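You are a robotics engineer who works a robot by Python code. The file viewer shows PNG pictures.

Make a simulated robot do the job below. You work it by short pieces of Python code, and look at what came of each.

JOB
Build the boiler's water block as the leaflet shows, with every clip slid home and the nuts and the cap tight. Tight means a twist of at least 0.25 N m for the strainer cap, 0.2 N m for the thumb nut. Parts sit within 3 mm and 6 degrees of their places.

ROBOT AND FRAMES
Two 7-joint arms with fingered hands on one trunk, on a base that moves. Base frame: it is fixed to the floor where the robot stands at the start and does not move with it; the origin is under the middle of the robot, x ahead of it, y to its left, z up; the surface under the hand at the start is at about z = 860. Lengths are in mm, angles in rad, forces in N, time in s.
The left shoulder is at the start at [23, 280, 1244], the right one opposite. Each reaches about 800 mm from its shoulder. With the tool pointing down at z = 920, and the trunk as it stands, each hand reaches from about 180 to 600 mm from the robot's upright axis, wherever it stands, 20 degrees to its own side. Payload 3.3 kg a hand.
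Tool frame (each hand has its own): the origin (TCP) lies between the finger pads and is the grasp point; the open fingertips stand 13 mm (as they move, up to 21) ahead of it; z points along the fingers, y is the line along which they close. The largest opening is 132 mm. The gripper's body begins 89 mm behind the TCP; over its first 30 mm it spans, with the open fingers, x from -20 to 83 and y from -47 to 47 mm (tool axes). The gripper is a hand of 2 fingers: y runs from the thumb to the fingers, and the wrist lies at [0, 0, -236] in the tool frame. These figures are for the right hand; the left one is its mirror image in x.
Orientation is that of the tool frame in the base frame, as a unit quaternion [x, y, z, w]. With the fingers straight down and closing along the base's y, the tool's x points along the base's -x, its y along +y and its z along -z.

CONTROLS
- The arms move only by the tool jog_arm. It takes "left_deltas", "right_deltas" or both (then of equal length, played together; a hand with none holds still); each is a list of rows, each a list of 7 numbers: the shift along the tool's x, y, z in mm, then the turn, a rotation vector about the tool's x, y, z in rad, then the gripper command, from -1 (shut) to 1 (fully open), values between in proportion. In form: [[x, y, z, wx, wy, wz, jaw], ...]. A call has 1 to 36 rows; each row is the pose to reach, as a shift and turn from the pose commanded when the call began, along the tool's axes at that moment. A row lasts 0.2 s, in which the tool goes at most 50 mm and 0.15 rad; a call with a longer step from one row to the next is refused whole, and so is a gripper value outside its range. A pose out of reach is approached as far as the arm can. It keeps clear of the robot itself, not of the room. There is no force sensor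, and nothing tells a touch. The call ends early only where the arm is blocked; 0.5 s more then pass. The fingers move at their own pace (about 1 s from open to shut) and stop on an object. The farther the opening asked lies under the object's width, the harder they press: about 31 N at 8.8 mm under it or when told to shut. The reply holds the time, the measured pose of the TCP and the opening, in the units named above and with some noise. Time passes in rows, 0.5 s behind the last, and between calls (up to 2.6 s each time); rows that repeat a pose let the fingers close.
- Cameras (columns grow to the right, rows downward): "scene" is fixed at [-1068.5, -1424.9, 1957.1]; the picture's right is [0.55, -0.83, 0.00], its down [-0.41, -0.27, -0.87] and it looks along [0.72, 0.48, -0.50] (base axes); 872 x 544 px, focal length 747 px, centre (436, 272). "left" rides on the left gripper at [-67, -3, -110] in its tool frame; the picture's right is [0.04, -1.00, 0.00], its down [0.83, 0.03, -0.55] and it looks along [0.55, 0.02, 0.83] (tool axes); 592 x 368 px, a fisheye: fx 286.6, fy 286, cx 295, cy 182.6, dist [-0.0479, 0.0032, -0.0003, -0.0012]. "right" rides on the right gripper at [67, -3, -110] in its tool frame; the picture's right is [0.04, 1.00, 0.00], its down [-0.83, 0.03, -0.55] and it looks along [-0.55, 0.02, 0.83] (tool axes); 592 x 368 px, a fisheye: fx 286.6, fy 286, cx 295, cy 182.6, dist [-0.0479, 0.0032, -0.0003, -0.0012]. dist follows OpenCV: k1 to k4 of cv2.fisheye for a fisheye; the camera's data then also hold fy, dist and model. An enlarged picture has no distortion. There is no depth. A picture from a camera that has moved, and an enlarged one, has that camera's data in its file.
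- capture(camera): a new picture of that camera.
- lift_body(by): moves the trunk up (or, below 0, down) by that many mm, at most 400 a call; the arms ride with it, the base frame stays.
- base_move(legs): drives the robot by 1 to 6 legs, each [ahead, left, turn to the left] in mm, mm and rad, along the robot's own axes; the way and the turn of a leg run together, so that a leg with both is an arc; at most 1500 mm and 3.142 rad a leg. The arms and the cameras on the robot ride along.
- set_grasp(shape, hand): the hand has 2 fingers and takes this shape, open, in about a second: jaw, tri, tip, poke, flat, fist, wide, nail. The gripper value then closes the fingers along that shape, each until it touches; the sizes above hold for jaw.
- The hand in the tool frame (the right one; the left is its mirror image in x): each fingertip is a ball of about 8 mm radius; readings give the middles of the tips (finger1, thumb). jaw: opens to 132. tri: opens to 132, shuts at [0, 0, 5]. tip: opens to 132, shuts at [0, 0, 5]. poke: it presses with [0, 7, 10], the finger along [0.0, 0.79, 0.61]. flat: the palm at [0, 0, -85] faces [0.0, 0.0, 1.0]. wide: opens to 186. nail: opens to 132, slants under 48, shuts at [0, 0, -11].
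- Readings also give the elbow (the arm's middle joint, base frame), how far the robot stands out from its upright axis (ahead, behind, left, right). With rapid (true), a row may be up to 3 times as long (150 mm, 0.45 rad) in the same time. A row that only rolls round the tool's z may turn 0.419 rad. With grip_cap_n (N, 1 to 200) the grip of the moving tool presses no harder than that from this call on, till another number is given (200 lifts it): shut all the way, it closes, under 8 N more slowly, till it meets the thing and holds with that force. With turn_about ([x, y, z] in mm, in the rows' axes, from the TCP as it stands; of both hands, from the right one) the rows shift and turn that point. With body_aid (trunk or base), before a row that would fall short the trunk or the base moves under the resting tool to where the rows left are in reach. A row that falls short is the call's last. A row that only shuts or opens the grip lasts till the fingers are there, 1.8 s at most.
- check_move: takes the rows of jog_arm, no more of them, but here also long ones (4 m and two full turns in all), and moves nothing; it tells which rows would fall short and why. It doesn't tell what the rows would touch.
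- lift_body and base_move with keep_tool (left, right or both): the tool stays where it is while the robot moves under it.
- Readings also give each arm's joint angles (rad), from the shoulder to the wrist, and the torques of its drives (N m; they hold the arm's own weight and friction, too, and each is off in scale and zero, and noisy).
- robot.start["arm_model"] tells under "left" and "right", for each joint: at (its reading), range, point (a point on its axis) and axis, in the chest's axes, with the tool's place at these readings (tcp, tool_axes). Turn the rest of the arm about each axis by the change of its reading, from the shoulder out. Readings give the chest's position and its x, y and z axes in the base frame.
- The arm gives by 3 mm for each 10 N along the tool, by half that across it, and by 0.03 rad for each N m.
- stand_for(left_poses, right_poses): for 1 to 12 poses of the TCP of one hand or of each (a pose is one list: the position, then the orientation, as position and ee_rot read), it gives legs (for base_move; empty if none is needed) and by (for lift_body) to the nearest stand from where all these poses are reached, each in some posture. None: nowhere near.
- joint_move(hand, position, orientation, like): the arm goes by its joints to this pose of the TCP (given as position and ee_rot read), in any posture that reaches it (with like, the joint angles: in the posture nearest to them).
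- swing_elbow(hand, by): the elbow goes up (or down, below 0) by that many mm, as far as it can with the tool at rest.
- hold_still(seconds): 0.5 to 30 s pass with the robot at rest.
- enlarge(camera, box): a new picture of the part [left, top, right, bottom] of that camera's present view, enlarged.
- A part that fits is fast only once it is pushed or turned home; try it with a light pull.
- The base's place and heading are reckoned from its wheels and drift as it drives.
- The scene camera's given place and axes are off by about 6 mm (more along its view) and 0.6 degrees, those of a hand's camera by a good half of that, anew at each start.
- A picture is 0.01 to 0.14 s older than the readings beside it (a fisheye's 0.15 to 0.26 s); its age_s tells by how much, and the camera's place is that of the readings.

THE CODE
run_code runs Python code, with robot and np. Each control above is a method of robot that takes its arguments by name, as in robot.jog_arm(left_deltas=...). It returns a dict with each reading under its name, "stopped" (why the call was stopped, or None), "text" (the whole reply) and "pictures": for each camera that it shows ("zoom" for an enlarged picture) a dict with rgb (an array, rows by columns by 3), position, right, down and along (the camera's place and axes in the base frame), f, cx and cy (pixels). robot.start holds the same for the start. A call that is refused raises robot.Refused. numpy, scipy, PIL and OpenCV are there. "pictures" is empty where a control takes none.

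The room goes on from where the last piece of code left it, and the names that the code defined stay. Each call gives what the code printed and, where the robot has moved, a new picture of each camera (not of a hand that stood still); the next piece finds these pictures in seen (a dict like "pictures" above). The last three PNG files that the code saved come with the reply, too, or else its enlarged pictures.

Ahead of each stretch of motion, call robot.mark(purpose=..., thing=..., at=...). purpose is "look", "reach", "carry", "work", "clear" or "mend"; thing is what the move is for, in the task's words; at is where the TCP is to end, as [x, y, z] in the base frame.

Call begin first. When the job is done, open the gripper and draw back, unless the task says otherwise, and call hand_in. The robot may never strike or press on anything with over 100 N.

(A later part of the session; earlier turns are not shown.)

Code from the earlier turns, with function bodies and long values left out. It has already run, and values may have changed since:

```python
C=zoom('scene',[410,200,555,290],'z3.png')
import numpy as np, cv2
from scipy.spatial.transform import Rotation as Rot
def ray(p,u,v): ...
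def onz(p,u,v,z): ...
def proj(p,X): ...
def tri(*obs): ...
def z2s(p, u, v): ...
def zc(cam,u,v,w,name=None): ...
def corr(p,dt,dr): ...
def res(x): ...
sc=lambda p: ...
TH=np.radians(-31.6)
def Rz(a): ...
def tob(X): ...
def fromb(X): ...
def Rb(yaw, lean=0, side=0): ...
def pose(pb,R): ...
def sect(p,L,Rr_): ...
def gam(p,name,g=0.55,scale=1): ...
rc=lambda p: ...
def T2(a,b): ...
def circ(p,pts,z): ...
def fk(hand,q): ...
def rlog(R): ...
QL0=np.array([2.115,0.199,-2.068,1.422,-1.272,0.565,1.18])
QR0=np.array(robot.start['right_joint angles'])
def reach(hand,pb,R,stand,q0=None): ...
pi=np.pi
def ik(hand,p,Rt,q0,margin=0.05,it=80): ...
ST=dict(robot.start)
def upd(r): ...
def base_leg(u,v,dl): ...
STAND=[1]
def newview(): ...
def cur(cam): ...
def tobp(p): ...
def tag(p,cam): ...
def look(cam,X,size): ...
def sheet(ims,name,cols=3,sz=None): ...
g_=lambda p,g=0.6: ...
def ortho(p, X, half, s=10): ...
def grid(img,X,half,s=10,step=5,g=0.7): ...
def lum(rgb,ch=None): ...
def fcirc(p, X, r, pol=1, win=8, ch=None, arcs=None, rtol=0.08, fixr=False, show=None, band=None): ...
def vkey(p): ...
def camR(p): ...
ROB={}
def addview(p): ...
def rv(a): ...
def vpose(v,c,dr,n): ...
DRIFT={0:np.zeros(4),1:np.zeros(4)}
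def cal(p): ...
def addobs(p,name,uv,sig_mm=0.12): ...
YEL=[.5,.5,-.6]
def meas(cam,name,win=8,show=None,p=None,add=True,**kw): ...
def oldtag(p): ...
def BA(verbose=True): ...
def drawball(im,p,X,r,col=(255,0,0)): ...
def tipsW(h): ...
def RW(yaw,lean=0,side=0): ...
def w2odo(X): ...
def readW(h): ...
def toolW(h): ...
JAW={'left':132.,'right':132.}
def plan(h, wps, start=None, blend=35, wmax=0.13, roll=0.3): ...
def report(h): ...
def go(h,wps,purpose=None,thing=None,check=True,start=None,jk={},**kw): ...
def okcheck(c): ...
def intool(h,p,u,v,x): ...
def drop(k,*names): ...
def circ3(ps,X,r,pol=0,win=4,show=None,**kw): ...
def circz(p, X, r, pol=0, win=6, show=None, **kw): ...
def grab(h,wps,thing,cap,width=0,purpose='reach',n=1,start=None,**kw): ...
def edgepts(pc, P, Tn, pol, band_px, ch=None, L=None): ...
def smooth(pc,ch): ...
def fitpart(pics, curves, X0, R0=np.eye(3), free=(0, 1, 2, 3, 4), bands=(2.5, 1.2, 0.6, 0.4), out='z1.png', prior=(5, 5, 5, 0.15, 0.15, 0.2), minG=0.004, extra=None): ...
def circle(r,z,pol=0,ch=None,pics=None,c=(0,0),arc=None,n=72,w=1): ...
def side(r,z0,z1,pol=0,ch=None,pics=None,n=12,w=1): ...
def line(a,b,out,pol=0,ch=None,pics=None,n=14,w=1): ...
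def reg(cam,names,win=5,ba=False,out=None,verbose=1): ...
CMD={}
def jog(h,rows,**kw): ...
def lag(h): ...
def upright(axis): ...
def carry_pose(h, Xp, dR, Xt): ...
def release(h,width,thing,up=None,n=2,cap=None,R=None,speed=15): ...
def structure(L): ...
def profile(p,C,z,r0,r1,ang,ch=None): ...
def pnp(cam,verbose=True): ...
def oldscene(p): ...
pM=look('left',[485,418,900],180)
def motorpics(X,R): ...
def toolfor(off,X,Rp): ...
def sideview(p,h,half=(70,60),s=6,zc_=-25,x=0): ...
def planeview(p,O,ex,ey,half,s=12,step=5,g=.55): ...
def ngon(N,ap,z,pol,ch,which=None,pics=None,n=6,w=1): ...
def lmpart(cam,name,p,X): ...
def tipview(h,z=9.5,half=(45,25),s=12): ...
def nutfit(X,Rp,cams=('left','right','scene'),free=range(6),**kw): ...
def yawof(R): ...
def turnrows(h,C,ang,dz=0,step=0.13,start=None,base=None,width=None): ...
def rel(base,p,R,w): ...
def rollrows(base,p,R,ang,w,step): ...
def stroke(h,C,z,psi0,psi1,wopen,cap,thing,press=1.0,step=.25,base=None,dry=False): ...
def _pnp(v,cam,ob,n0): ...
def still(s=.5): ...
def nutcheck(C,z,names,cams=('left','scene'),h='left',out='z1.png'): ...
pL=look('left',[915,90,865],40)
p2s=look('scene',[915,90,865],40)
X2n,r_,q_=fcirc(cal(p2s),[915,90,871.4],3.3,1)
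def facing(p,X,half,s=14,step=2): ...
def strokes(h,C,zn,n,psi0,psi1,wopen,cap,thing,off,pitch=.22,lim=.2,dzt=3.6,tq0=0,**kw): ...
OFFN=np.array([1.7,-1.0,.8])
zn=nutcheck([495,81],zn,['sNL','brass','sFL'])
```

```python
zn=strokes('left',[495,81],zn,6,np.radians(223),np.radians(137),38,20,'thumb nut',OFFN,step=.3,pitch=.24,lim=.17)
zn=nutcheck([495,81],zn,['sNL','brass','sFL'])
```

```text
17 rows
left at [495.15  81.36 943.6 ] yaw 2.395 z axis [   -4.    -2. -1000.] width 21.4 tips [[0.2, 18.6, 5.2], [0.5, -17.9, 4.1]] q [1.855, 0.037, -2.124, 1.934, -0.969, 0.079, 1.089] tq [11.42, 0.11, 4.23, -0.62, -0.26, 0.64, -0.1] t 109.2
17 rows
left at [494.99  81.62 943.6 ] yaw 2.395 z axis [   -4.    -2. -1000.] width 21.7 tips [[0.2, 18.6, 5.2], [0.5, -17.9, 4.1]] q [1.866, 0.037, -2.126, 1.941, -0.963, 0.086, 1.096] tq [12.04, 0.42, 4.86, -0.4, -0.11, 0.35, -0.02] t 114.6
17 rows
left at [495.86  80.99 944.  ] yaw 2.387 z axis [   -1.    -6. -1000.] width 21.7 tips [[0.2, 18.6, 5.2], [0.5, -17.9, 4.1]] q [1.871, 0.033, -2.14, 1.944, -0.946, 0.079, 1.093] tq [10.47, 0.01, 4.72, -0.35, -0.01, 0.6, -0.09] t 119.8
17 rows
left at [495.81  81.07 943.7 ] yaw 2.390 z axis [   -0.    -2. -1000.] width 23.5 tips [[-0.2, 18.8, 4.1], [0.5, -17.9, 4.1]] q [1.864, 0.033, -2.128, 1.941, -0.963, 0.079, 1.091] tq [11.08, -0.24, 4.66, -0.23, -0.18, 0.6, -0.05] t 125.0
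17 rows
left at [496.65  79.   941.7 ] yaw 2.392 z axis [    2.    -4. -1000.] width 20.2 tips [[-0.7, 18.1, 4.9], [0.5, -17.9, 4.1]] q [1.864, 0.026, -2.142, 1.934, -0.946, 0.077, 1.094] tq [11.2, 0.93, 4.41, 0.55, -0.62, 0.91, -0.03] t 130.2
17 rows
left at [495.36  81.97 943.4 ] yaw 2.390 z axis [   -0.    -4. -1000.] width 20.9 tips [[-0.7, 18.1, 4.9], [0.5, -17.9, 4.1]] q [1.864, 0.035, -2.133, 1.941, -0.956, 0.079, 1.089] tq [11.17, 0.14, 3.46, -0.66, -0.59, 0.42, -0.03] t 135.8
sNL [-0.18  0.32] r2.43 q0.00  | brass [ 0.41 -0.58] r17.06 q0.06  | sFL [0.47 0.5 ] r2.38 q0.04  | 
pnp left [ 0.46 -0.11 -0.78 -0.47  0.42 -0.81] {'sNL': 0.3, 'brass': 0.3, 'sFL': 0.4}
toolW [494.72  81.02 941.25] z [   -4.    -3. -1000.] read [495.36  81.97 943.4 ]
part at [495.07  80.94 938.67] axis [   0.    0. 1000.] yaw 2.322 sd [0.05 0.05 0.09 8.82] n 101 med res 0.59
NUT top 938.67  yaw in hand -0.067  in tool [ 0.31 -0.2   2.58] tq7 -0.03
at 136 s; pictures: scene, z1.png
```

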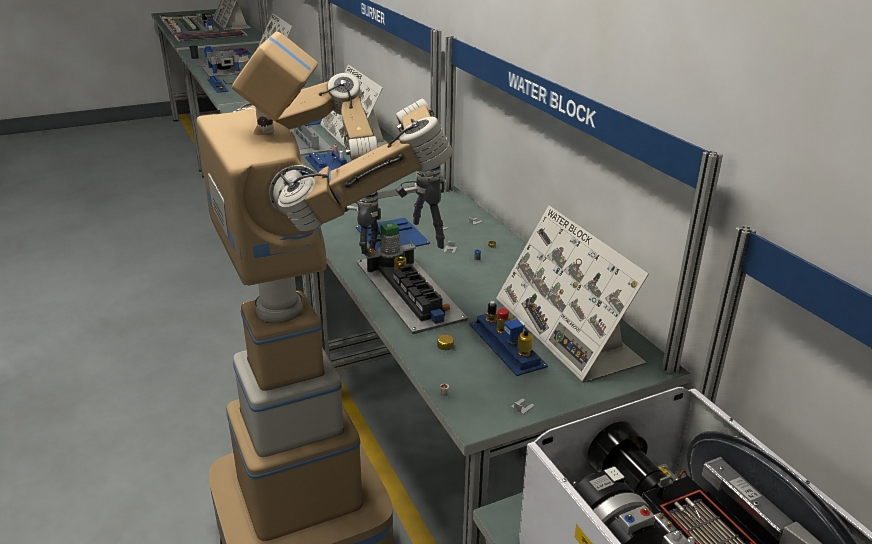

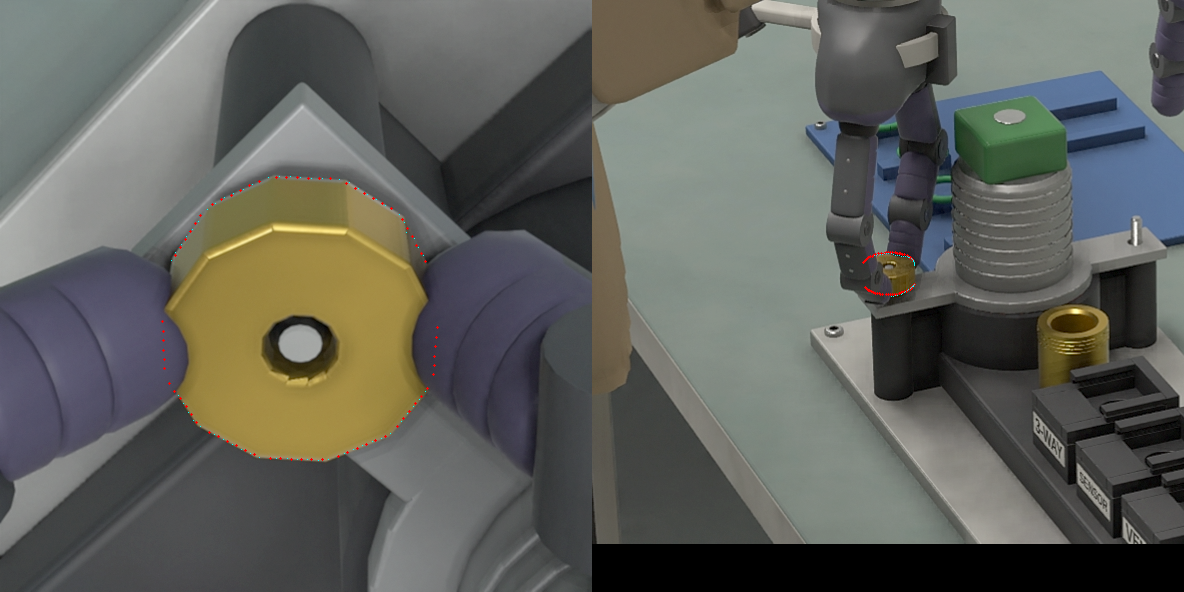

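```python
zn=strokes('left',[495,81],zn,1,np.radians(223),np.radians(137),38,20,'thumb nut',OFFN,step=.2,pitch=.24,lim=.17,dzt=4.4,press=.5)
zn=nutcheck([495,81],zn,['sNL','brass','sFL'])
```

```text
20 rows
left at [495.7   81.24 943.  ] yaw 2.391 z axis [   -9.    -5. -1000.] width 22.1 tips [[-0.7, 18.1, 4.9], [0.3, -16.8, 3.7]] q [1.861, 0.038, -2.128, 1.937, -0.963, 0.08, 1.087] tq [11.96, 0.16, 5.41, -0.15, -0.13, 0.65, -0.02] t 142.4
sNL [0.06 0.85] r2.42 q0.00  | brass [ 0.9  -0.41] r17.12 q0.06  | sFL [0.97 0.96] r2.39 q0.04  | 
pnp left [ 0.26 -0.65 -1.07 -0.17  0.45 -0.65] {'sNL': 0.1, 'brass': 0.2, 'sFL': 0.2}
toolW [494.83  81.18 942.06] z [   -7.    -3. -1000.] read [495.7   81.24 943.1 ]
part at [495.14  80.94 938.32] axis [   0.    0. 1000.] yaw 2.374 sd [0.04 0.04 0.09 9.91] n 99 med res 0.42
NUT top 938.32  yaw in hand -0.016  in tool [ 0.4  -0.05  3.74] tq7 0.03
at 143 s; pictures: scene, z1.png
```

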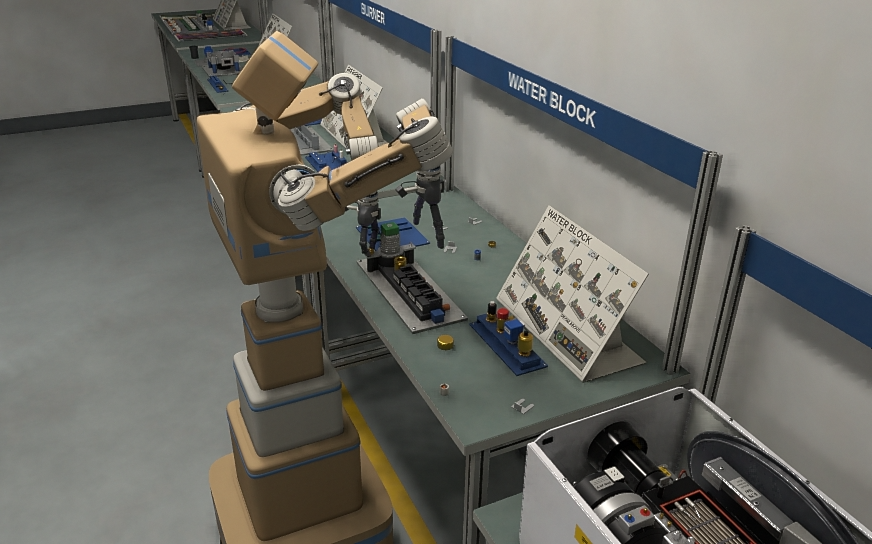

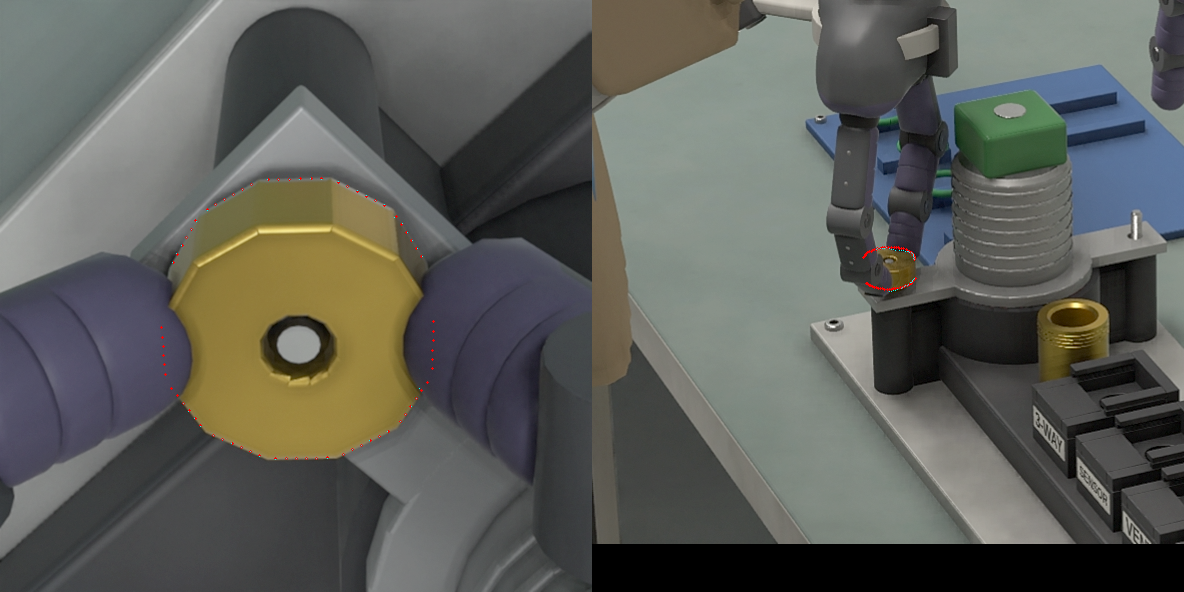

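```python
zn=strokes('left',[495,81],zn,1,np.radians(223),np.radians(137),38,20,'thumb nut',OFFN,step=.2,pitch=.24,lim=.17,dzt=4.4,press=.5)
zn=nutcheck([495,81],zn,['sNL','brass','sFL']); lag('left')
```

```text
20 rows
left at [495.84  81.21 943.3 ] yaw 2.394 z axis [   -0.    -4. -1000.] width 20.8 tips [[-0.7, 18.1, 4.9], [0.3, -16.8, 3.7]] q [1.862, 0.038, -2.128, 1.943, -0.962, 0.072, 1.094] tq [10.78, 0.51, 4.43, -0.51, -0.06, 0.44, -0.01] t 148.8
sNL [0.13 0.09] r2.41 q0.00  | brass [0.1  0.12] r16.96 q0.06  | sFL [0.12 0.17] r2.37 q0.04  | 
pnp left [-0.1  -0.   -0.   -0.42  0.11 -0.34] {'sNL': 0.2, 'brass': 0.2, 'sFL': 0.2}
toolW [494.89  81.11 942.3 ] z [   -0.    -5. -1000.] read [495.84  81.21 943.3 ]
part at [495.09  80.9  938.1 ] axis [   0.    0. 1000.] yaw 2.443 sd [0.04 0.04 0.09 9.22] n 100 med res 0.35
NUT top 938.10  yaw in hand 0.047  in tool [0.28 0.   4.2 ] tq7 -0.04
actual-commanded [ 1.59 -0.89  0.88] [-4.54  0.37  4.76]
at 149 s; pictures: scene, z1.png
```

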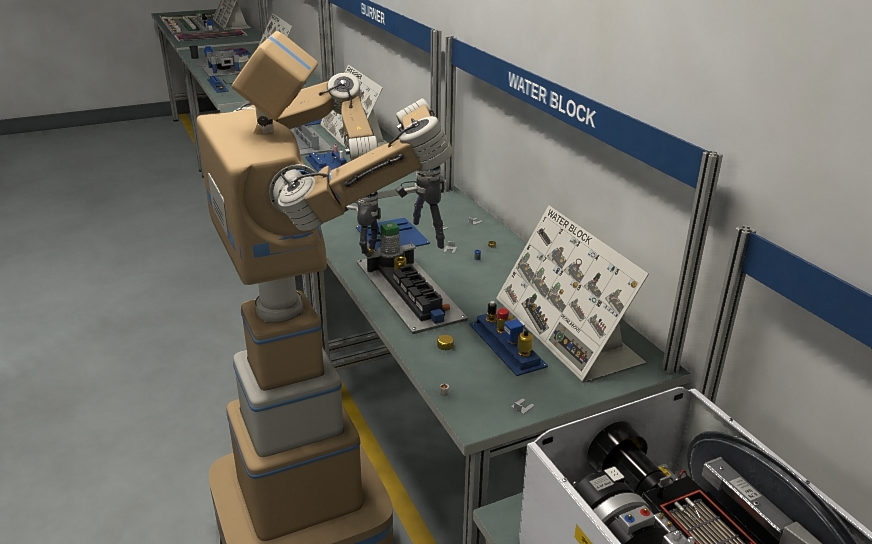

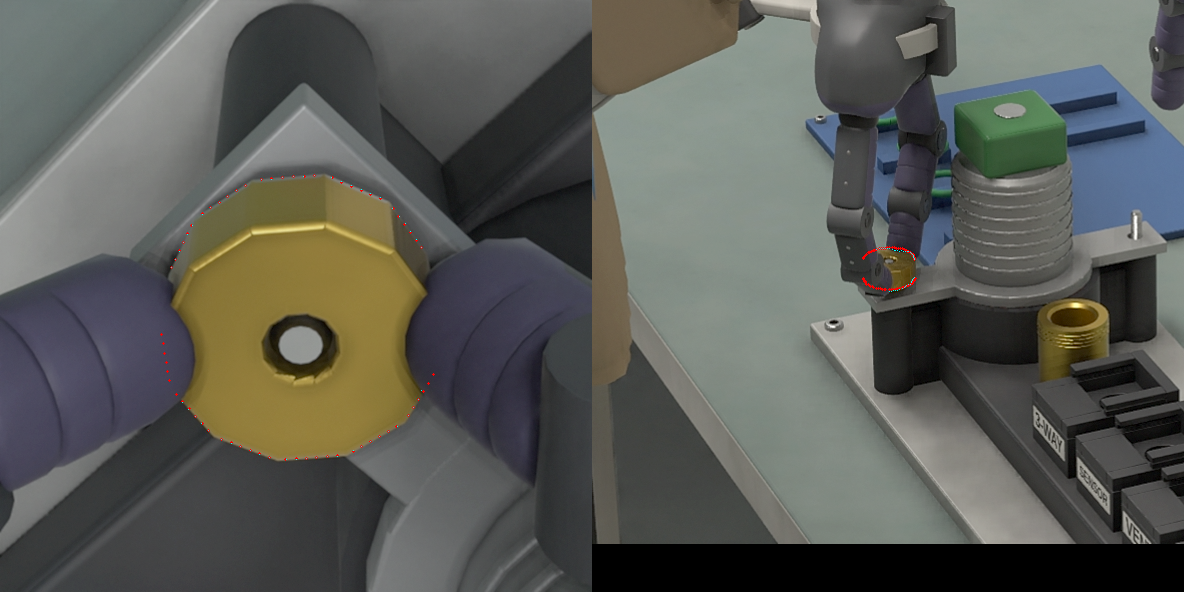

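```python
for i in range(3):
    z0=zn
    zn=strokes('left',[495,81],zn,1,np.radians(223),np.radians(137),38,20,'thumb nut',OFFN,step=.22,pitch=.24,lim=.17,dzt=4.4,press=.5)
    tq=ST['left_joint torques'][6]
    zn=nutcheck([495,81],zn,['sNL','brass','sFL']); lag('left')
    if abs(tq)>.13 or z0-zn<.1: break
```

```text
19 rows
left at [495.53  80.77 943.  ] yaw 2.394 z axis [   -4.     2. -1000.] width 21.2 tips [[-0.7, 18.1, 4.9], [-0.4, -18.2, 3.7]] q [1.868, 0.026, -2.138, 1.937, -0.955, 0.082, 1.1] tq [11.67, 0.11, 5.01, 0.06, 0.01, 0.67, -0.06] t 155.0
sNL [0.82 1.77] r2.42 q0.01  | brass [1.09 1.14] r17.01 q0.05  | sFL [1.4  1.81] r2.38 q0.04  | 
pnp left [-0.53 -1.42 -0.54 -1.35  0.82 -0.28] {'sNL': 0.1, 'brass': 0.1, 'sFL': 0.1}
toolW [494.67  80.7  942.02] z [   -4.     1. -1000.] read [495.53  80.77 943.  ]
part at [495.13  80.93 937.9 ] axis [   0.    0. 1000.] yaw 2.483 sd [0.04 0.04 0.09 8.87] n 100 med res 0.40
NUT top 937.90  yaw in hand 0.088  in tool [ 0.2  -0.48  4.11] tq7 -0.06
actual-commanded [ 1.37 -1.3   0.82] [1.19 4.1  3.7 ]
19 rows
left at [495.42  80.94 943.1 ] yaw 2.390 z axis [   -2.    -4. -1000.] width 20.8 tips [[-0.7, 18.1, 4.9], [-0.4, -18.2, 3.7]] q [1.861, 0.035, -2.128, 1.941, -0.963, 0.075, 1.091] tq [11.24, -0.12, 5.27, -0.35, -0.31, 0.73, -0.1] t 161.2
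sNL [ 0.38 -0.8 ] r2.41 q0.00  | brass [ 0.38 -0.65] r16.94 q0.07 DROPPED | sFL [ 0.12 -0.7 ] r2.36 q0.04  | 
pnp left [-0.47  0.66  0.28  0.7  -0.07 -0.69] {'sNL': 0.1, 'sFL': 0.1}
toolW [494.51  80.73 942.29] z [   -5.    -1. -1000.] read [495.42  80.94 943.1 ]
part at [495.13  80.78 937.78] axis [   0.    0. 1000.] yaw 2.510 sd [0.04 0.04 0.09 9.21] n 100 med res 0.46
NUT top 937.78  yaw in hand 0.120  in tool [ 0.43 -0.48  4.51] tq7 -0.02
actual-commanded [ 1.21 -1.27  1.29] [-0.91  5.03 -1.94]
19 rows
left at [494.02  81.47 942.8 ] yaw 2.400 z axis [   -4.    -2. -1000.] width 20.6 tips [[-0.7, 18.1, 4.9], [-0.4, -18.2, 3.7]] q [1.864, 0.033, -2.133, 1.939, -0.958, 0.082, 1.101] tq [11.72, -0.38, 4.69, -1.53, 0.01, -0.01, -0.31] t 167.8
sNL [-0.63 -0.47] r2.41 q0.00  | brass [-0.65 -0.51] r16.97 q0.09 DROPPED | sFL [-0.79 -0.5 ] r2.36 q0.04  | 
pnp left [ 0.51  0.38  0.09  0.39 -0.5   0.19] {'sNL': 0.0, 'sFL': 0.0}
toolW [493.54  81.56 942.01] z [   -6.    -0. -1000.] read [494.02  81.47 942.8 ]
part at [495.08  80.92 937.61] axis [   0.    0. 1000.] yaw 2.514 sd [0.04 0.04 0.09 9.14] n 102 med res 0.46
NUT top 937.61  yaw in hand 0.113  in tool [ 1.59 -0.59  4.39] tq7 -0.21
actual-commanded [ 0.24 -0.44  1.14] [-0.43  6.37  9.46]
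at 168 s; pictures: scene, z1.png
```

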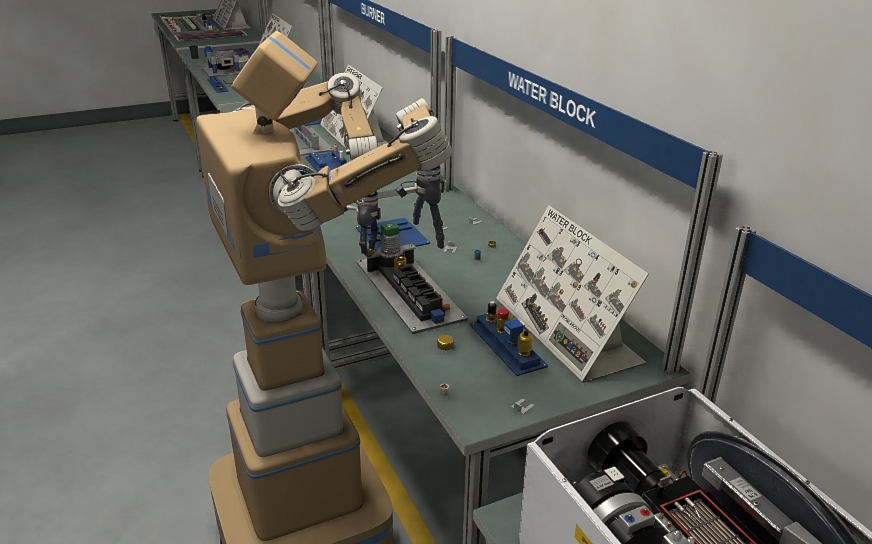

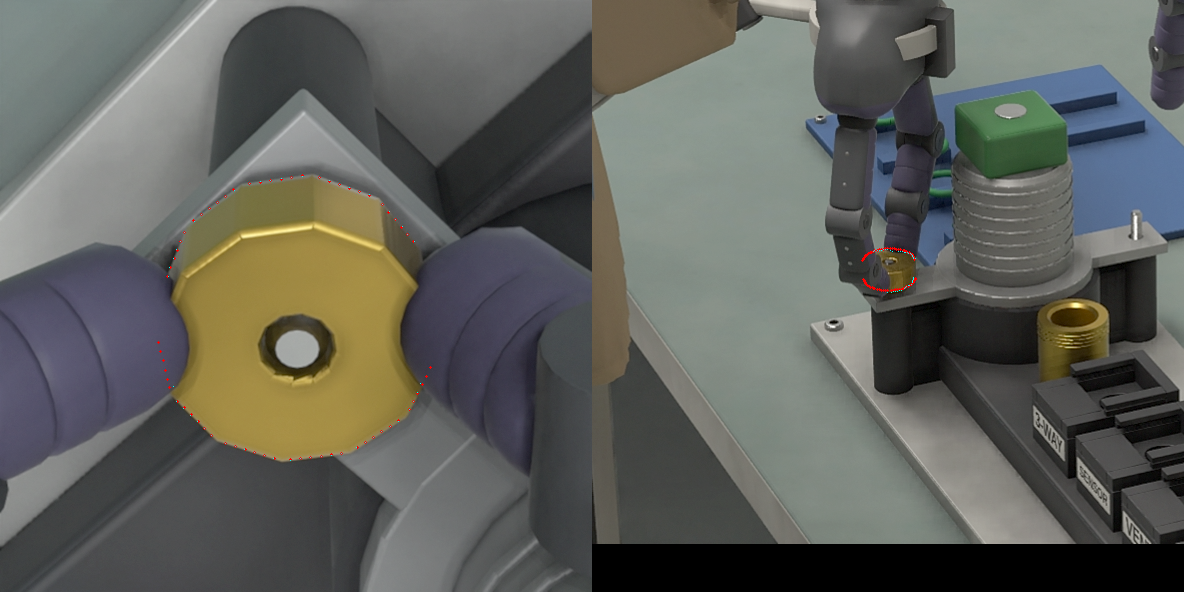

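```python
base=(CMD['left'][0]+OFFN,CMD['left'][1])
stroke('left',[495,81],937.6+4.0,np.radians(203),np.radians(185),38,31,'thumb nut',base=base,press=.3,step=.1)
zn=nutcheck([495,81],937.5,['sNL','brass','b1']); lag('left'); print(ST['left_joint torques'])
```

```text
14 rows
left at [495.33  80.53 941.2 ] yaw -3.043 z axis [   -3.    -3. -1000.] width 21.0 tips [[-0.7, 18.1, 4.9], [0.6, -17.4, 4.3]] q [1.801, 0.068, -2.049, 1.929, -1.063, 0.052, 1.911] tq [12.51, 0.46, 5.57, -1.71, 0.1, -0.5, -0.33] t 173.2
sNL [ 0.28 -0.22] r2.40 q0.00  | brass [-0.7  -5.32] r16.61 q0.34 DROPPED | b1 [ 0.69 -0.34] r9.37 q0.06  | 
pnp left [-0.27  0.26 -0.1   0.44  0.37 -1.28] {'sNL': 0.0, 'b1': 0.0}
toolW [494.64  80.9  940.86] z [   -5.    -1. -1000.] read [495.33  80.53 941.2 ]
part at [495.12  80.86 937.22] axis [   0.    0. 1000.] yaw -2.897 sd [0.06 0.03 0.1  9.28] n 92 med res 0.37
NUT top 937.22  yaw in hand 0.147  in tool [0.49 0.08 3.63] tq7 -0.26
actual-commanded [ 1.34 -1.1   0.36] [-1.4   5.07 10.63]
[13.38, 0.91, 6.03, -1.77, -0.04, -0.52, -0.26]
at 174 s; pictures: scene, left, z1.png
```

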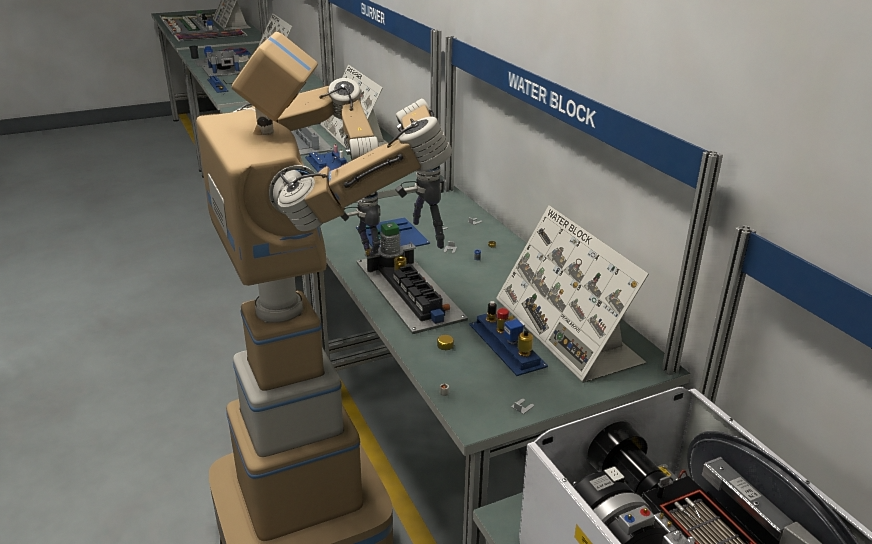

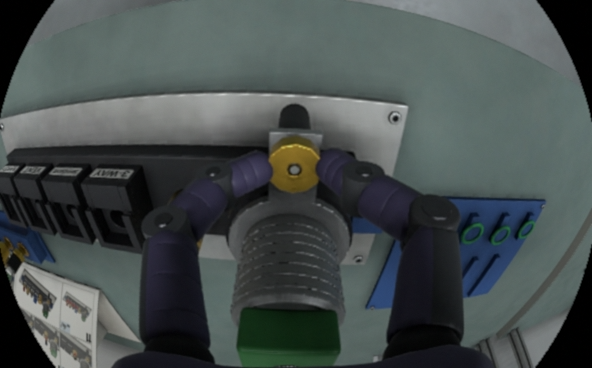

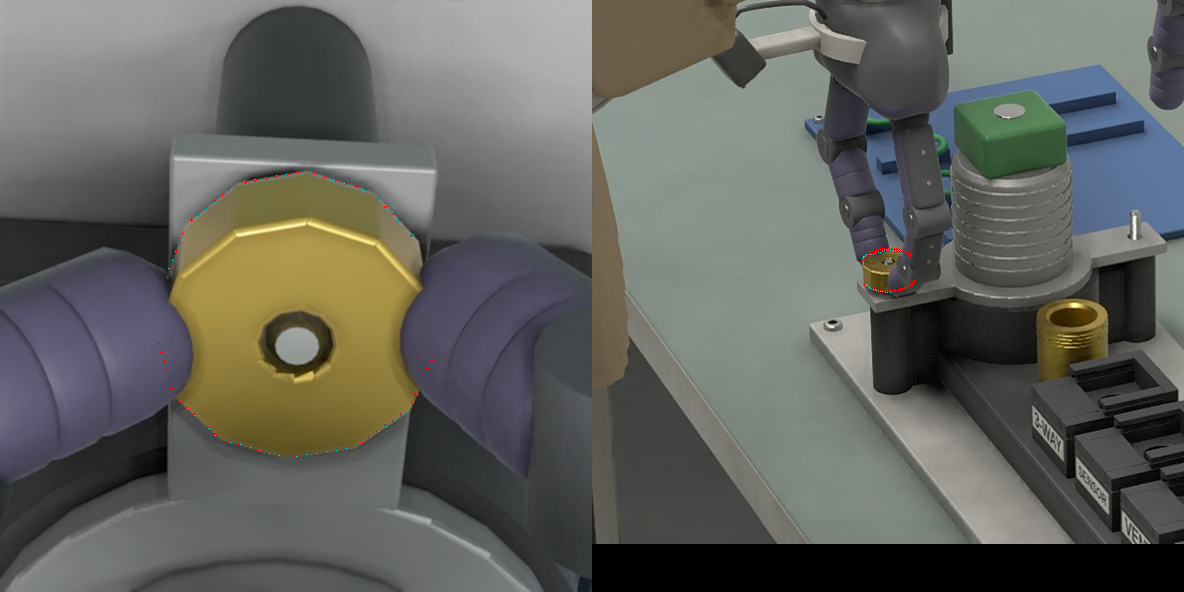

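```python
def twist(h,ang,thing,step=.08,cap=None):
    t,R=CMD[h]; rows=rollrows((t,R),t,R,ang,JAW[h],step)
    robot.mark(purpose='work',thing=thing,at=[float(x) for x in w2odo(t)])
    jog(h,rows,**({} if cap is None else dict(grip_cap_n=cap))); report(h)
twist('left',-np.radians(16),'thumb nut')
zn=nutcheck([495,81],937.4,['sNL','b1','sFL']); lag('left'); print(ST['left_joint torques'])
```

```text
left at [497.03  81.02 941.9 ] yaw 2.958 z axis [    3.    -4. -1000.] width 21.0 tips [[-0.6, 17.9, 4.6], [0.6, -17.4, 4.3]] q [1.817, 0.061, -2.068, 1.927, -1.037, 0.056, 1.634] tq [11.0, -1.12, 6.08, 0.21, 0.51, 0.78, -0.08] t 175.0
sNL [-0.3   0.03] r2.41 q0.00  | b1 [-4.74  3.19] r9.84 q0.33 DROPPED | sFL [4.99 0.96] r2.10 q0.09 DROPPED | 
pnp left [ 0.17  0.03  0.04  0.05 -0.19 -1.4 ] {'sNL': 0.0}
toolW [497.19  80.41 941.14] z [    2.    -4. -1000.] read [496.94  80.96 941.9 ]
part at [494.97  80.89 937.38] axis [   0.    0. 1000.] yaw -3.089 sd [ 0.06  0.04  0.11 10.33] n 81 med res 0.41
NUT top 937.38  yaw in hand 0.243  in tool [-2.29 -0.07  3.75] tq7 -0.09
actual-commanded [ 3.89 -1.59  0.64] [-4.21 -2.    1.5 ]
[10.28, -0.84, 5.88, 0.62, 0.64, 1.18, -0.09]
at 175 s; pictures: scene, left, z1.png
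```

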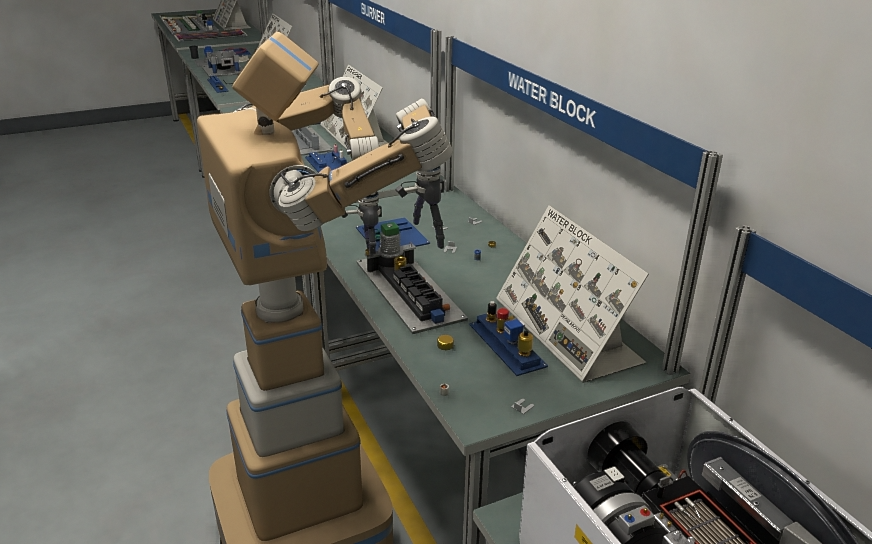

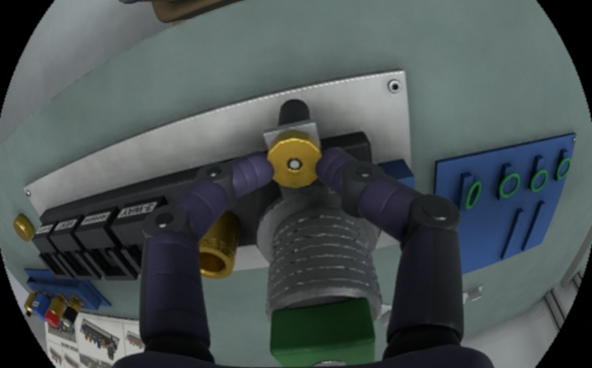

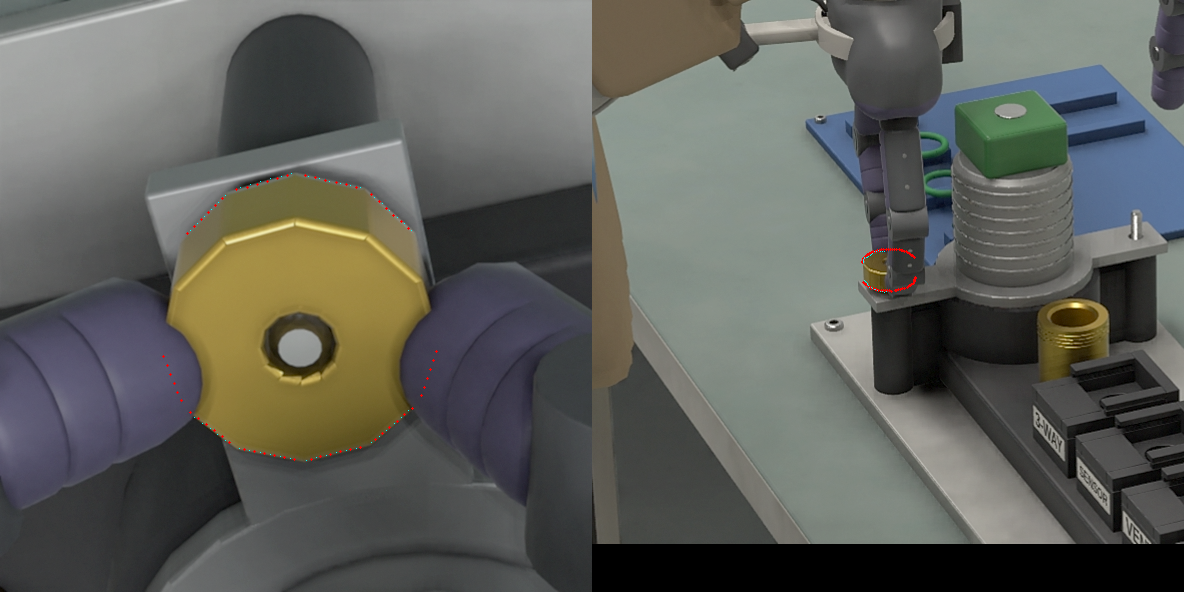

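```python
def nutyaw(C,z,y0,h='left'):
    t,R=toolW(h); p=look(h,np.array([*C,z-8]),55)
    X,Rn=fitpart([p],[ngon(12,12.5,0,-1,YEL,'far'),ngon(12,12.5,-10,-1,YEL,'near')],np.array([*C,z]),Rz(y0),free=(0,1,2,5),out='z1.png')
    y=np.arctan2(Rn[1,0],Rn[0,0]); y=y0+(y-y0+pi)%(2*pi)-pi; print('   nut yaw %.3f hand %.3f'%(y,yawof(R)%(2*pi)),'in tool',R.T@(X-t),'tq',ST[h+'_joint torques'][4:]); return y
yN=-3.089+2*pi
base=(CMD['left'][0]+OFFN,CMD['left'][1])
p0=yN+pi/6-.06
stroke('left',[495,81],937.4+4.0,p0,p0-.12,38,200,'thumb nut',base=base,press=.3,step=.06)
still(); reg('left',['sNL','brass','b1']); yN=nutyaw([495,81],937.4,yN)
twist('left',-.1,'thumb nut',step=.06)
still(); reg('left',['sNL','b2','b1']); yN=nutyaw([495,81],937.4,yN)
```

```text
12 rows
left at [494.88  81.79 942.  ] yaw -2.733 z axis [   -7.    -4. -1000.] width 22.6 tips [[-0.6, 17.9, 4.6], [-0.1, -16.8, 2.8]] q [1.772, 0.079, -2.025, 1.916, -1.091, 0.042, 2.206] tq [12.67, 0.23, 6.2, -0.83, 0.14, 0.06, -0.13] t 180.1
sNL [-0.59 -0.35] r2.39 q0.00  | brass [-0.77 -0.01] r16.94 q0.05  | b1 [-0.32 -0.31] r9.39 q0.06  | 
pnp left [ 0.61 -0.18  0.19  2.03  0.51  0.18] {'sNL': 0.2, 'brass': 1.1, 'b1': 0.9}
toolW [495.28  81.18 940.88] z [   -7.    -3. -1000.] read [494.88  81.79 942.1 ]
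part at [494.97  80.99 937.31] axis [   0.    0. 1000.] yaw -3.090 sd [0.07 0.04 0.13 9.13] n 55 med res 0.24
   nut yaw 3.193 hand 3.551 in tool [-0.33  0.05  3.58] tq [0.32, -0.14, -0.25]
left at [497.66  80.58 941.7 ] yaw -2.837 z axis [    2.    -4. -1000.] width 22.2 tips [[0.5, 15.9, 4.3], [-0.1, -16.8, 2.8]] q [1.778, 0.08, -2.033, 1.922, -1.082, 0.035, 2.103] tq [11.0, -1.03, 5.93, 0.16, 0.88, 0.91, -0.1] t 181.4
sNL [-0.03  0.33] r2.40 q0.00  | b2 [ 0.47 -0.15] r9.56 q0.16 DROPPED | b1 [ 0.29 -0.19] r9.42 q0.07  | 
pnp left [ 0.16 -0.11 -0.39 -0.02  0.18 -0.38] {'sNL': 0.0, 'b1': 0.0}
toolW [497.88  81.88 940.67] z [    1.    -7. -1000.] read [497.74  80.64 941.7 ]
part at [495.03  81.1  937.12] axis [   0.    0. 1000.] yaw -3.080 sd [0.07 0.03 0.13 9.66] n 53 med res 0.25
   nut yaw 3.203 hand 3.443 in tool [-2.95 -0.13  3.56] tq [0.77, 1.04, -0.13]
at 182 s; pictures: scene, left, z1.png
```

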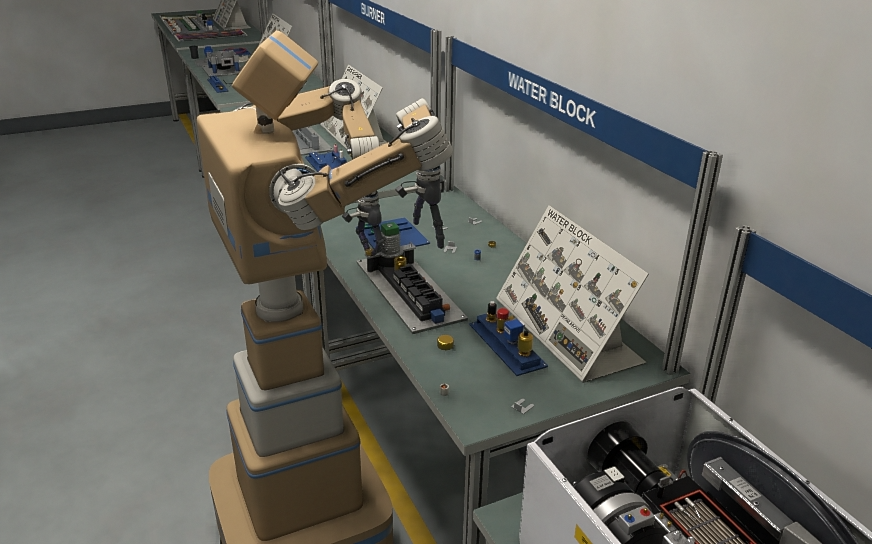

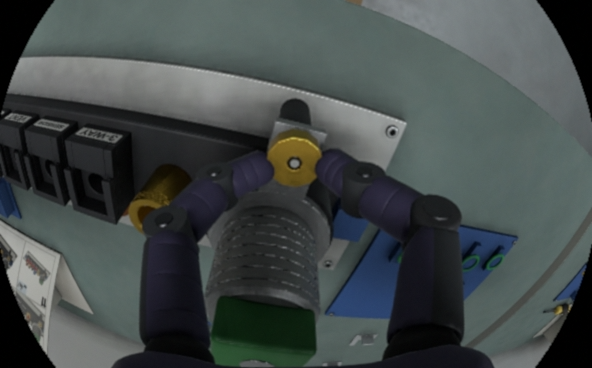

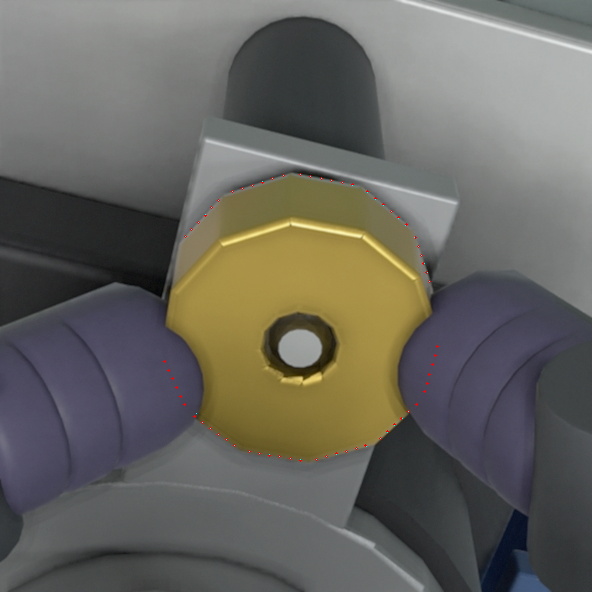

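```python
p=cal(tag(cur('left'),'left'))
for u,v in((300,5),(480,42),(560,90)): pass
pcm=cal(pM); print('edge',onz(pcm,0,27,857.6),onz(pcm,591,131,857.6))
def reachW(hand,pW,R,stand,q0=None):
    u,v,dl,dz=stand
    Rc=Rz(dl)@Rot.from_rotvec([0,0.013,0]).as_matrix(); pc=np.array([u,v,1243+dz])+Rz(dl)@[4,0,0]
    q0=(QL0 if hand=='left' else QR0) if q0 is None else q0
    return ik(hand,Rc.T@(np.array(pW,float)-pc),Rc.T@R,q0)
def scan(hand,seq,stands,q0):
    for stand in stands:
        q=np.array(q0); o=[]
        for n,p,y in seq:
            q,e,er=reachW(hand,p,RW(y) if np.isscalar(y) else y,stand,q); o.append('%s:%.0f(e%.2f w%.2f r%.1f)'%(n,e+300*er,q[3],q[4],q[6]))
        print(stand,' '.join(o))
q0=[1.6,0.3,-2.05,1.0,-1.1,0.25,-1.5]
seq=[('nut2hi',[914.7,89.3,920],.7),('nut2',[914.7,89.3,876],.7),('far hi',[640,81,1000],.7),('farA',[627,81,942],.75),('farB',[627,81,942],-.75),('str',[831,32,885],0),('brass',[561,6,960],1.5*pi)]
scan('left',seq,[(250,-100,-.35,-30),(250,-100,-.45,0),(250,-130,-.45,0),(250,-130,-.55,0),(240,-130,-.6,0),(260,-130,-.5,50),(250,-130,-.65,50)],q0)
```

```text
edge [411.69 299.03 857.6 ] [411.52 525.34 857.6 ]
(250, -100, -0.35, -30) nut2hi:38(e0.44 w-1.12 r-1.7) nut2:38(e0.40 w-1.02 r-1.7) far hi:0(e2.24 w-1.40 r-0.7) farA:0(e2.30 w-1.31 r-0.6) farB:0(e2.30 w-1.29 r-2.1) str:0(e0.91 w-1.21 r-2.2) brass:0(e2.43 w-1.22 r-2.5)
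(250, -100, -0.45, 0) nut2hi:12(e0.42 w-1.11 r-1.7) nut2:14(e0.38 w-1.00 r-1.7) far hi:0(e2.39 w-1.40 r-0.6) farA:0(e2.41 w-1.30 r-0.6) farB:0(e2.41 w-1.30 r-2.1) str:0(e1.14 w-1.16 r-2.1) brass:17(e2.46 w-0.63 r-2.4)
(250, -130, -0.45, 0) nut2hi:10(e0.41 w-1.12 r-1.8) nut2:12(e0.37 w-1.00 r-1.7) far hi:0(e2.41 w-1.40 r-0.7) farA:0(e2.43 w-1.29 r-0.7) farB:0(e2.43 w-1.29 r-2.2) str:0(e1.21 w-1.11 r-2.1) brass:37(e2.46 w-0.73 r-2.5)
(250, -130, -0.55, 0) nut2hi:0(e0.63 w-1.24 r-1.9) nut2:0(e0.57 w-1.13 r-1.8) far hi:17(e2.46 w-1.33 r-0.7) farA:20(e2.46 w-1.22 r-0.7) farB:20(e2.46 w-1.22 r-2.2) str:0(e1.44 w-0.96 r-1.9) brass:67(e2.46 w-0.81 r-2.5)
(240, -130, -0.6, 0) nut2hi:0(e0.65 w-1.24 r-1.9) nut2:0(e0.59 w-1.14 r-1.8) far hi:20(e2.46 w-1.42 r-0.8) farA:23(e2.46 w-1.32 r-0.7) farB:23(e2.46 w-1.32 r-2.2) str:0(e1.45 w-0.98 r-2.0) brass:73(e2.46 w-0.89 r-2.6)
(260, -130, -0.5, 50) nut2hi:0(e0.52 w-1.10 r-1.8) nut2:0(e0.38 w-0.94 r-1.7) far hi:6(e2.46 w-1.16 r-0.7) farA:0(e2.45 w-1.06 r-0.7) farB:0(e2.45 w-1.07 r-2.2) str:0(e1.33 w-0.88 r-2.0) brass:41(e2.46 w-0.78 r-2.5)
(250, -130, -0.65, 50) nut2hi:0(e0.87 w-1.14 r-1.8) nut2:0(e0.77 w-1.02 r-1.7) far hi:35(e2.46 w-1.42 r-0.8) farA:22(e2.46 w-1.25 r-0.8) farB:22(e2.46 w-1.25 r-2.3) str:0(e1.50 w-0.88 r-1.9) brass:75(e2.46 w-0.89 r-2.6)
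at 182 s; pictures: none, as the robot has not moved
```

```python
seq=[('nut2hi',[914.7,89.3,920],.7),('nut2',[914.7,89.3,876],.7),('far hi',[645,81,990],.7),('farA',[627,81,942],.75),('farB',[627,81,942],-.75),('str',[831,32,885],0)]
scan('left',seq,[(265,-40,-.45,0),(270,-30,-.45,30),(270,-10,-.5,30),(270,0,-.5,0),(265,10,-.55,30),(275,-50,-.42,20)],q0)
print()
for dz in(0,50,100):
  for u0 in(190,220,250):
    lim=[]
    for hand,sg,y in(('left',1,1.5*pi),('right',-1,pi/2)):
        best=None
        for yy in range(40,-120,-10):
            ok=all(sum(np.array(reachW(hand,[561,sg*yy,z],RW(y),(u0,0,0,dz),QL0+[0,0,0,0,0,0,1.2] if hand=='left' else QR0-[0,0,0,0,0,0,1.5])[1:])*[1,300])<.5 for z in(935,975))
            if not ok: break
            best=yy
        lim.append(best)
    print(dz,u0,lim)
```

```text
(265, -40, -0.45, 0) nut2hi:7(e0.44 w-1.11 r-1.6) nut2:9(e0.40 w-1.00 r-1.6) far hi:0(e2.32 w-1.40 r-0.5) farA:0(e2.37 w-1.34 r-0.4) farB:0(e2.37 w-1.33 r-1.9) str:0(e1.06 w-1.24 r-2.0)
(270, -30, -0.45, 30) nut2hi:6(e0.41 w-1.04 r-1.6) nut2:11(e0.37 w-0.94 r-1.5) far hi:0(e2.30 w-1.41 r-0.4) farA:0(e2.32 w-1.35 r-0.4) farB:0(e2.32 w-1.34 r-1.9) str:0(e0.99 w-1.22 r-2.1)
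(270, -10, -0.5, 30) nut2hi:0(e0.38 w-1.11 r-1.6) nut2:3(e0.35 w-0.96 r-1.5) far hi:0(e2.32 w-1.41 r-0.4) farA:0(e2.33 w-1.36 r-0.3) farB:0(e2.33 w-1.34 r-1.8) str:0(e1.05 w-1.22 r-2.0)
(270, 0, -0.5, 0) nut2hi:0(e0.39 w-1.16 r-1.6) nut2:1(e0.40 w-1.02 r-1.5) far hi:0(e2.31 w-1.40 r-0.3) farA:0(e2.35 w-1.35 r-0.2) farB:0(e2.35 w-1.34 r-1.7) str:0(e1.08 w-1.25 r-1.9)
(265, 10, -0.55, 30) nut2hi:0(e0.42 w-1.15 r-1.6) nut2:0(e0.35 w-0.97 r-1.5) far hi:0(e2.31 w-1.41 r-0.3) farA:0(e2.32 w-1.36 r-0.2) farB:0(e2.32 w-1.34 r-1.7) str:0(e1.05 w-1.22 r-2.0)
(275, -50, -0.42, 20) nut2hi:4(e0.43 w-1.07 r-1.6) nut2:8(e0.39 w-0.96 r-1.5) far hi:0(e2.34 w-1.41 r-0.5) farA:0(e2.36 w-1.36 r-0.4) farB:0(e2.36 w-1.35 r-1.9) str:0(e1.06 w-1.23 r-2.1)

0 190 [None, -20]
0 220 [None, -30]
0 250 [None, -40]
50 190 [None, -20]
50 220 [None, -30]
50 250 [None, -40]
100 190 [-10, -10]
100 220 [None, -30]
100 250 [None, -30]
at 182 s; pictures: none, as the robot has not moved
```

```python
scan('left',seq,[(277,-20,-.52,10),(277,-20,-.55,10)],q0)
release('left',46,'thumb nut',up=[-8,0,100],n=1,speed=30,cap=200)
def base_to(u,v,dl,purpose,thing,hand):
    # aim in the bench frame, corrected for the drift known so far
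    dr=DRIFT[STAND[0]]; P=tob(w2odo([u,v,0])); leg=base_leg(P[0],P[1],dl-dr[2])
    x,y,h=ST['robot x, y, heading']; loc=Rz(-h)@(np.array(ST[hand+'_position'])-[x,y,0])
    robot.mark(purpose=purpose,thing=thing,at=[float(a_) for a_ in Rz(TH+dl-dr[2])@loc+fromb([P[0],P[1],0])])
    o0=ROB[STAND[0]]; r=upd(robot.base_move(legs=[leg])); still()
    o1=tob(ST['robot x, y, heading'][:2]+[0]); s=STAND[0]+1; ROB[s]=o1
    w=rv([0,0,dr[2]])@(o1-o0)+o0+[dr[0],dr[1],0]-o1; DRIFT[s]=np.array([w[0],w[1],dr[2],0.]); STAND[0]=s; CMD.clear()
    print('leg',np.round(leg,3),'robot at',o1+w,'heading',ST['robot x, y, heading'][2]-TH+dr[2],'chest',ST['chest position'][2]); report('left'); report('right')
base_to(277,-20,-.53,'reach','thumb nut','left')
```

```text
(277, -20, -0.52, 10) nut2hi:0(e0.68 w-1.24 r-1.6) nut2:0(e0.58 w-1.14 r-1.6) far hi:0(e2.42 w-1.38 r-0.3) farA:0(e2.44 w-1.33 r-0.2) farB:0(e2.44 w-1.34 r-1.7) str:0(e1.24 w-1.23 r-1.9)
(277, -20, -0.55, 10) nut2hi:0(e0.79 w-1.24 r-1.6) nut2:0(e0.71 w-1.15 r-1.6) far hi:0(e2.46 w-1.38 r-0.3) farA:3(e2.46 w-0.79 r-0.2) farB:3(e2.46 w-0.79 r-1.7) str:0(e1.42 w-0.82 r-1.6)
left at [ 487.06   80.49 1042.6 ] yaw -2.841 z axis [   -1.    -3. -1000.] width 46.4 tips [[-0.1, 30.6, 4.7], [0.1, -32.4, 4.7]] q [2.026, 0.138, -1.854, 2.044, -1.171, 0.295, 2.197] tq [11.17, 0.83, 5.58, -2.26, -0.09, 0.01, -0.04] t 184.6
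leg [82.61 20.98 -0.53] robot at [269.1  -16.84   0.  ] heading -0.5309515901925125 chest 1291.7
left at [ 576.67  -87.18 1042.4 ] yaw 2.901 z axis [   -4.    -3. -1000.] width 46.4 tips [[-0.1, 30.6, 4.7], [0.1, -32.4, 4.7]] q [2.026, 0.138, -1.854, 2.042, -1.171, 0.293, 2.196] tq [10.48, 1.46, 5.32, -2.53, -0.04, -0.07, 0.01] t 187.4
right at [ 489.19 -364.54 1116.  ] yaw -0.536 z axis [   -0.     2. -1000.] width 131.7 tips [[0.3, 73.3, 4.8], [0.2, -74.7, 4.3]] q [2.091, 0.415, -1.759, 1.862, -1.461, 0.452, 1.428] tq [12.4, 0.1, 4.3, -2.19, -0.04, -0.04, 0.02] t 187.4
at 187 s; pictures: scene, right, left
```

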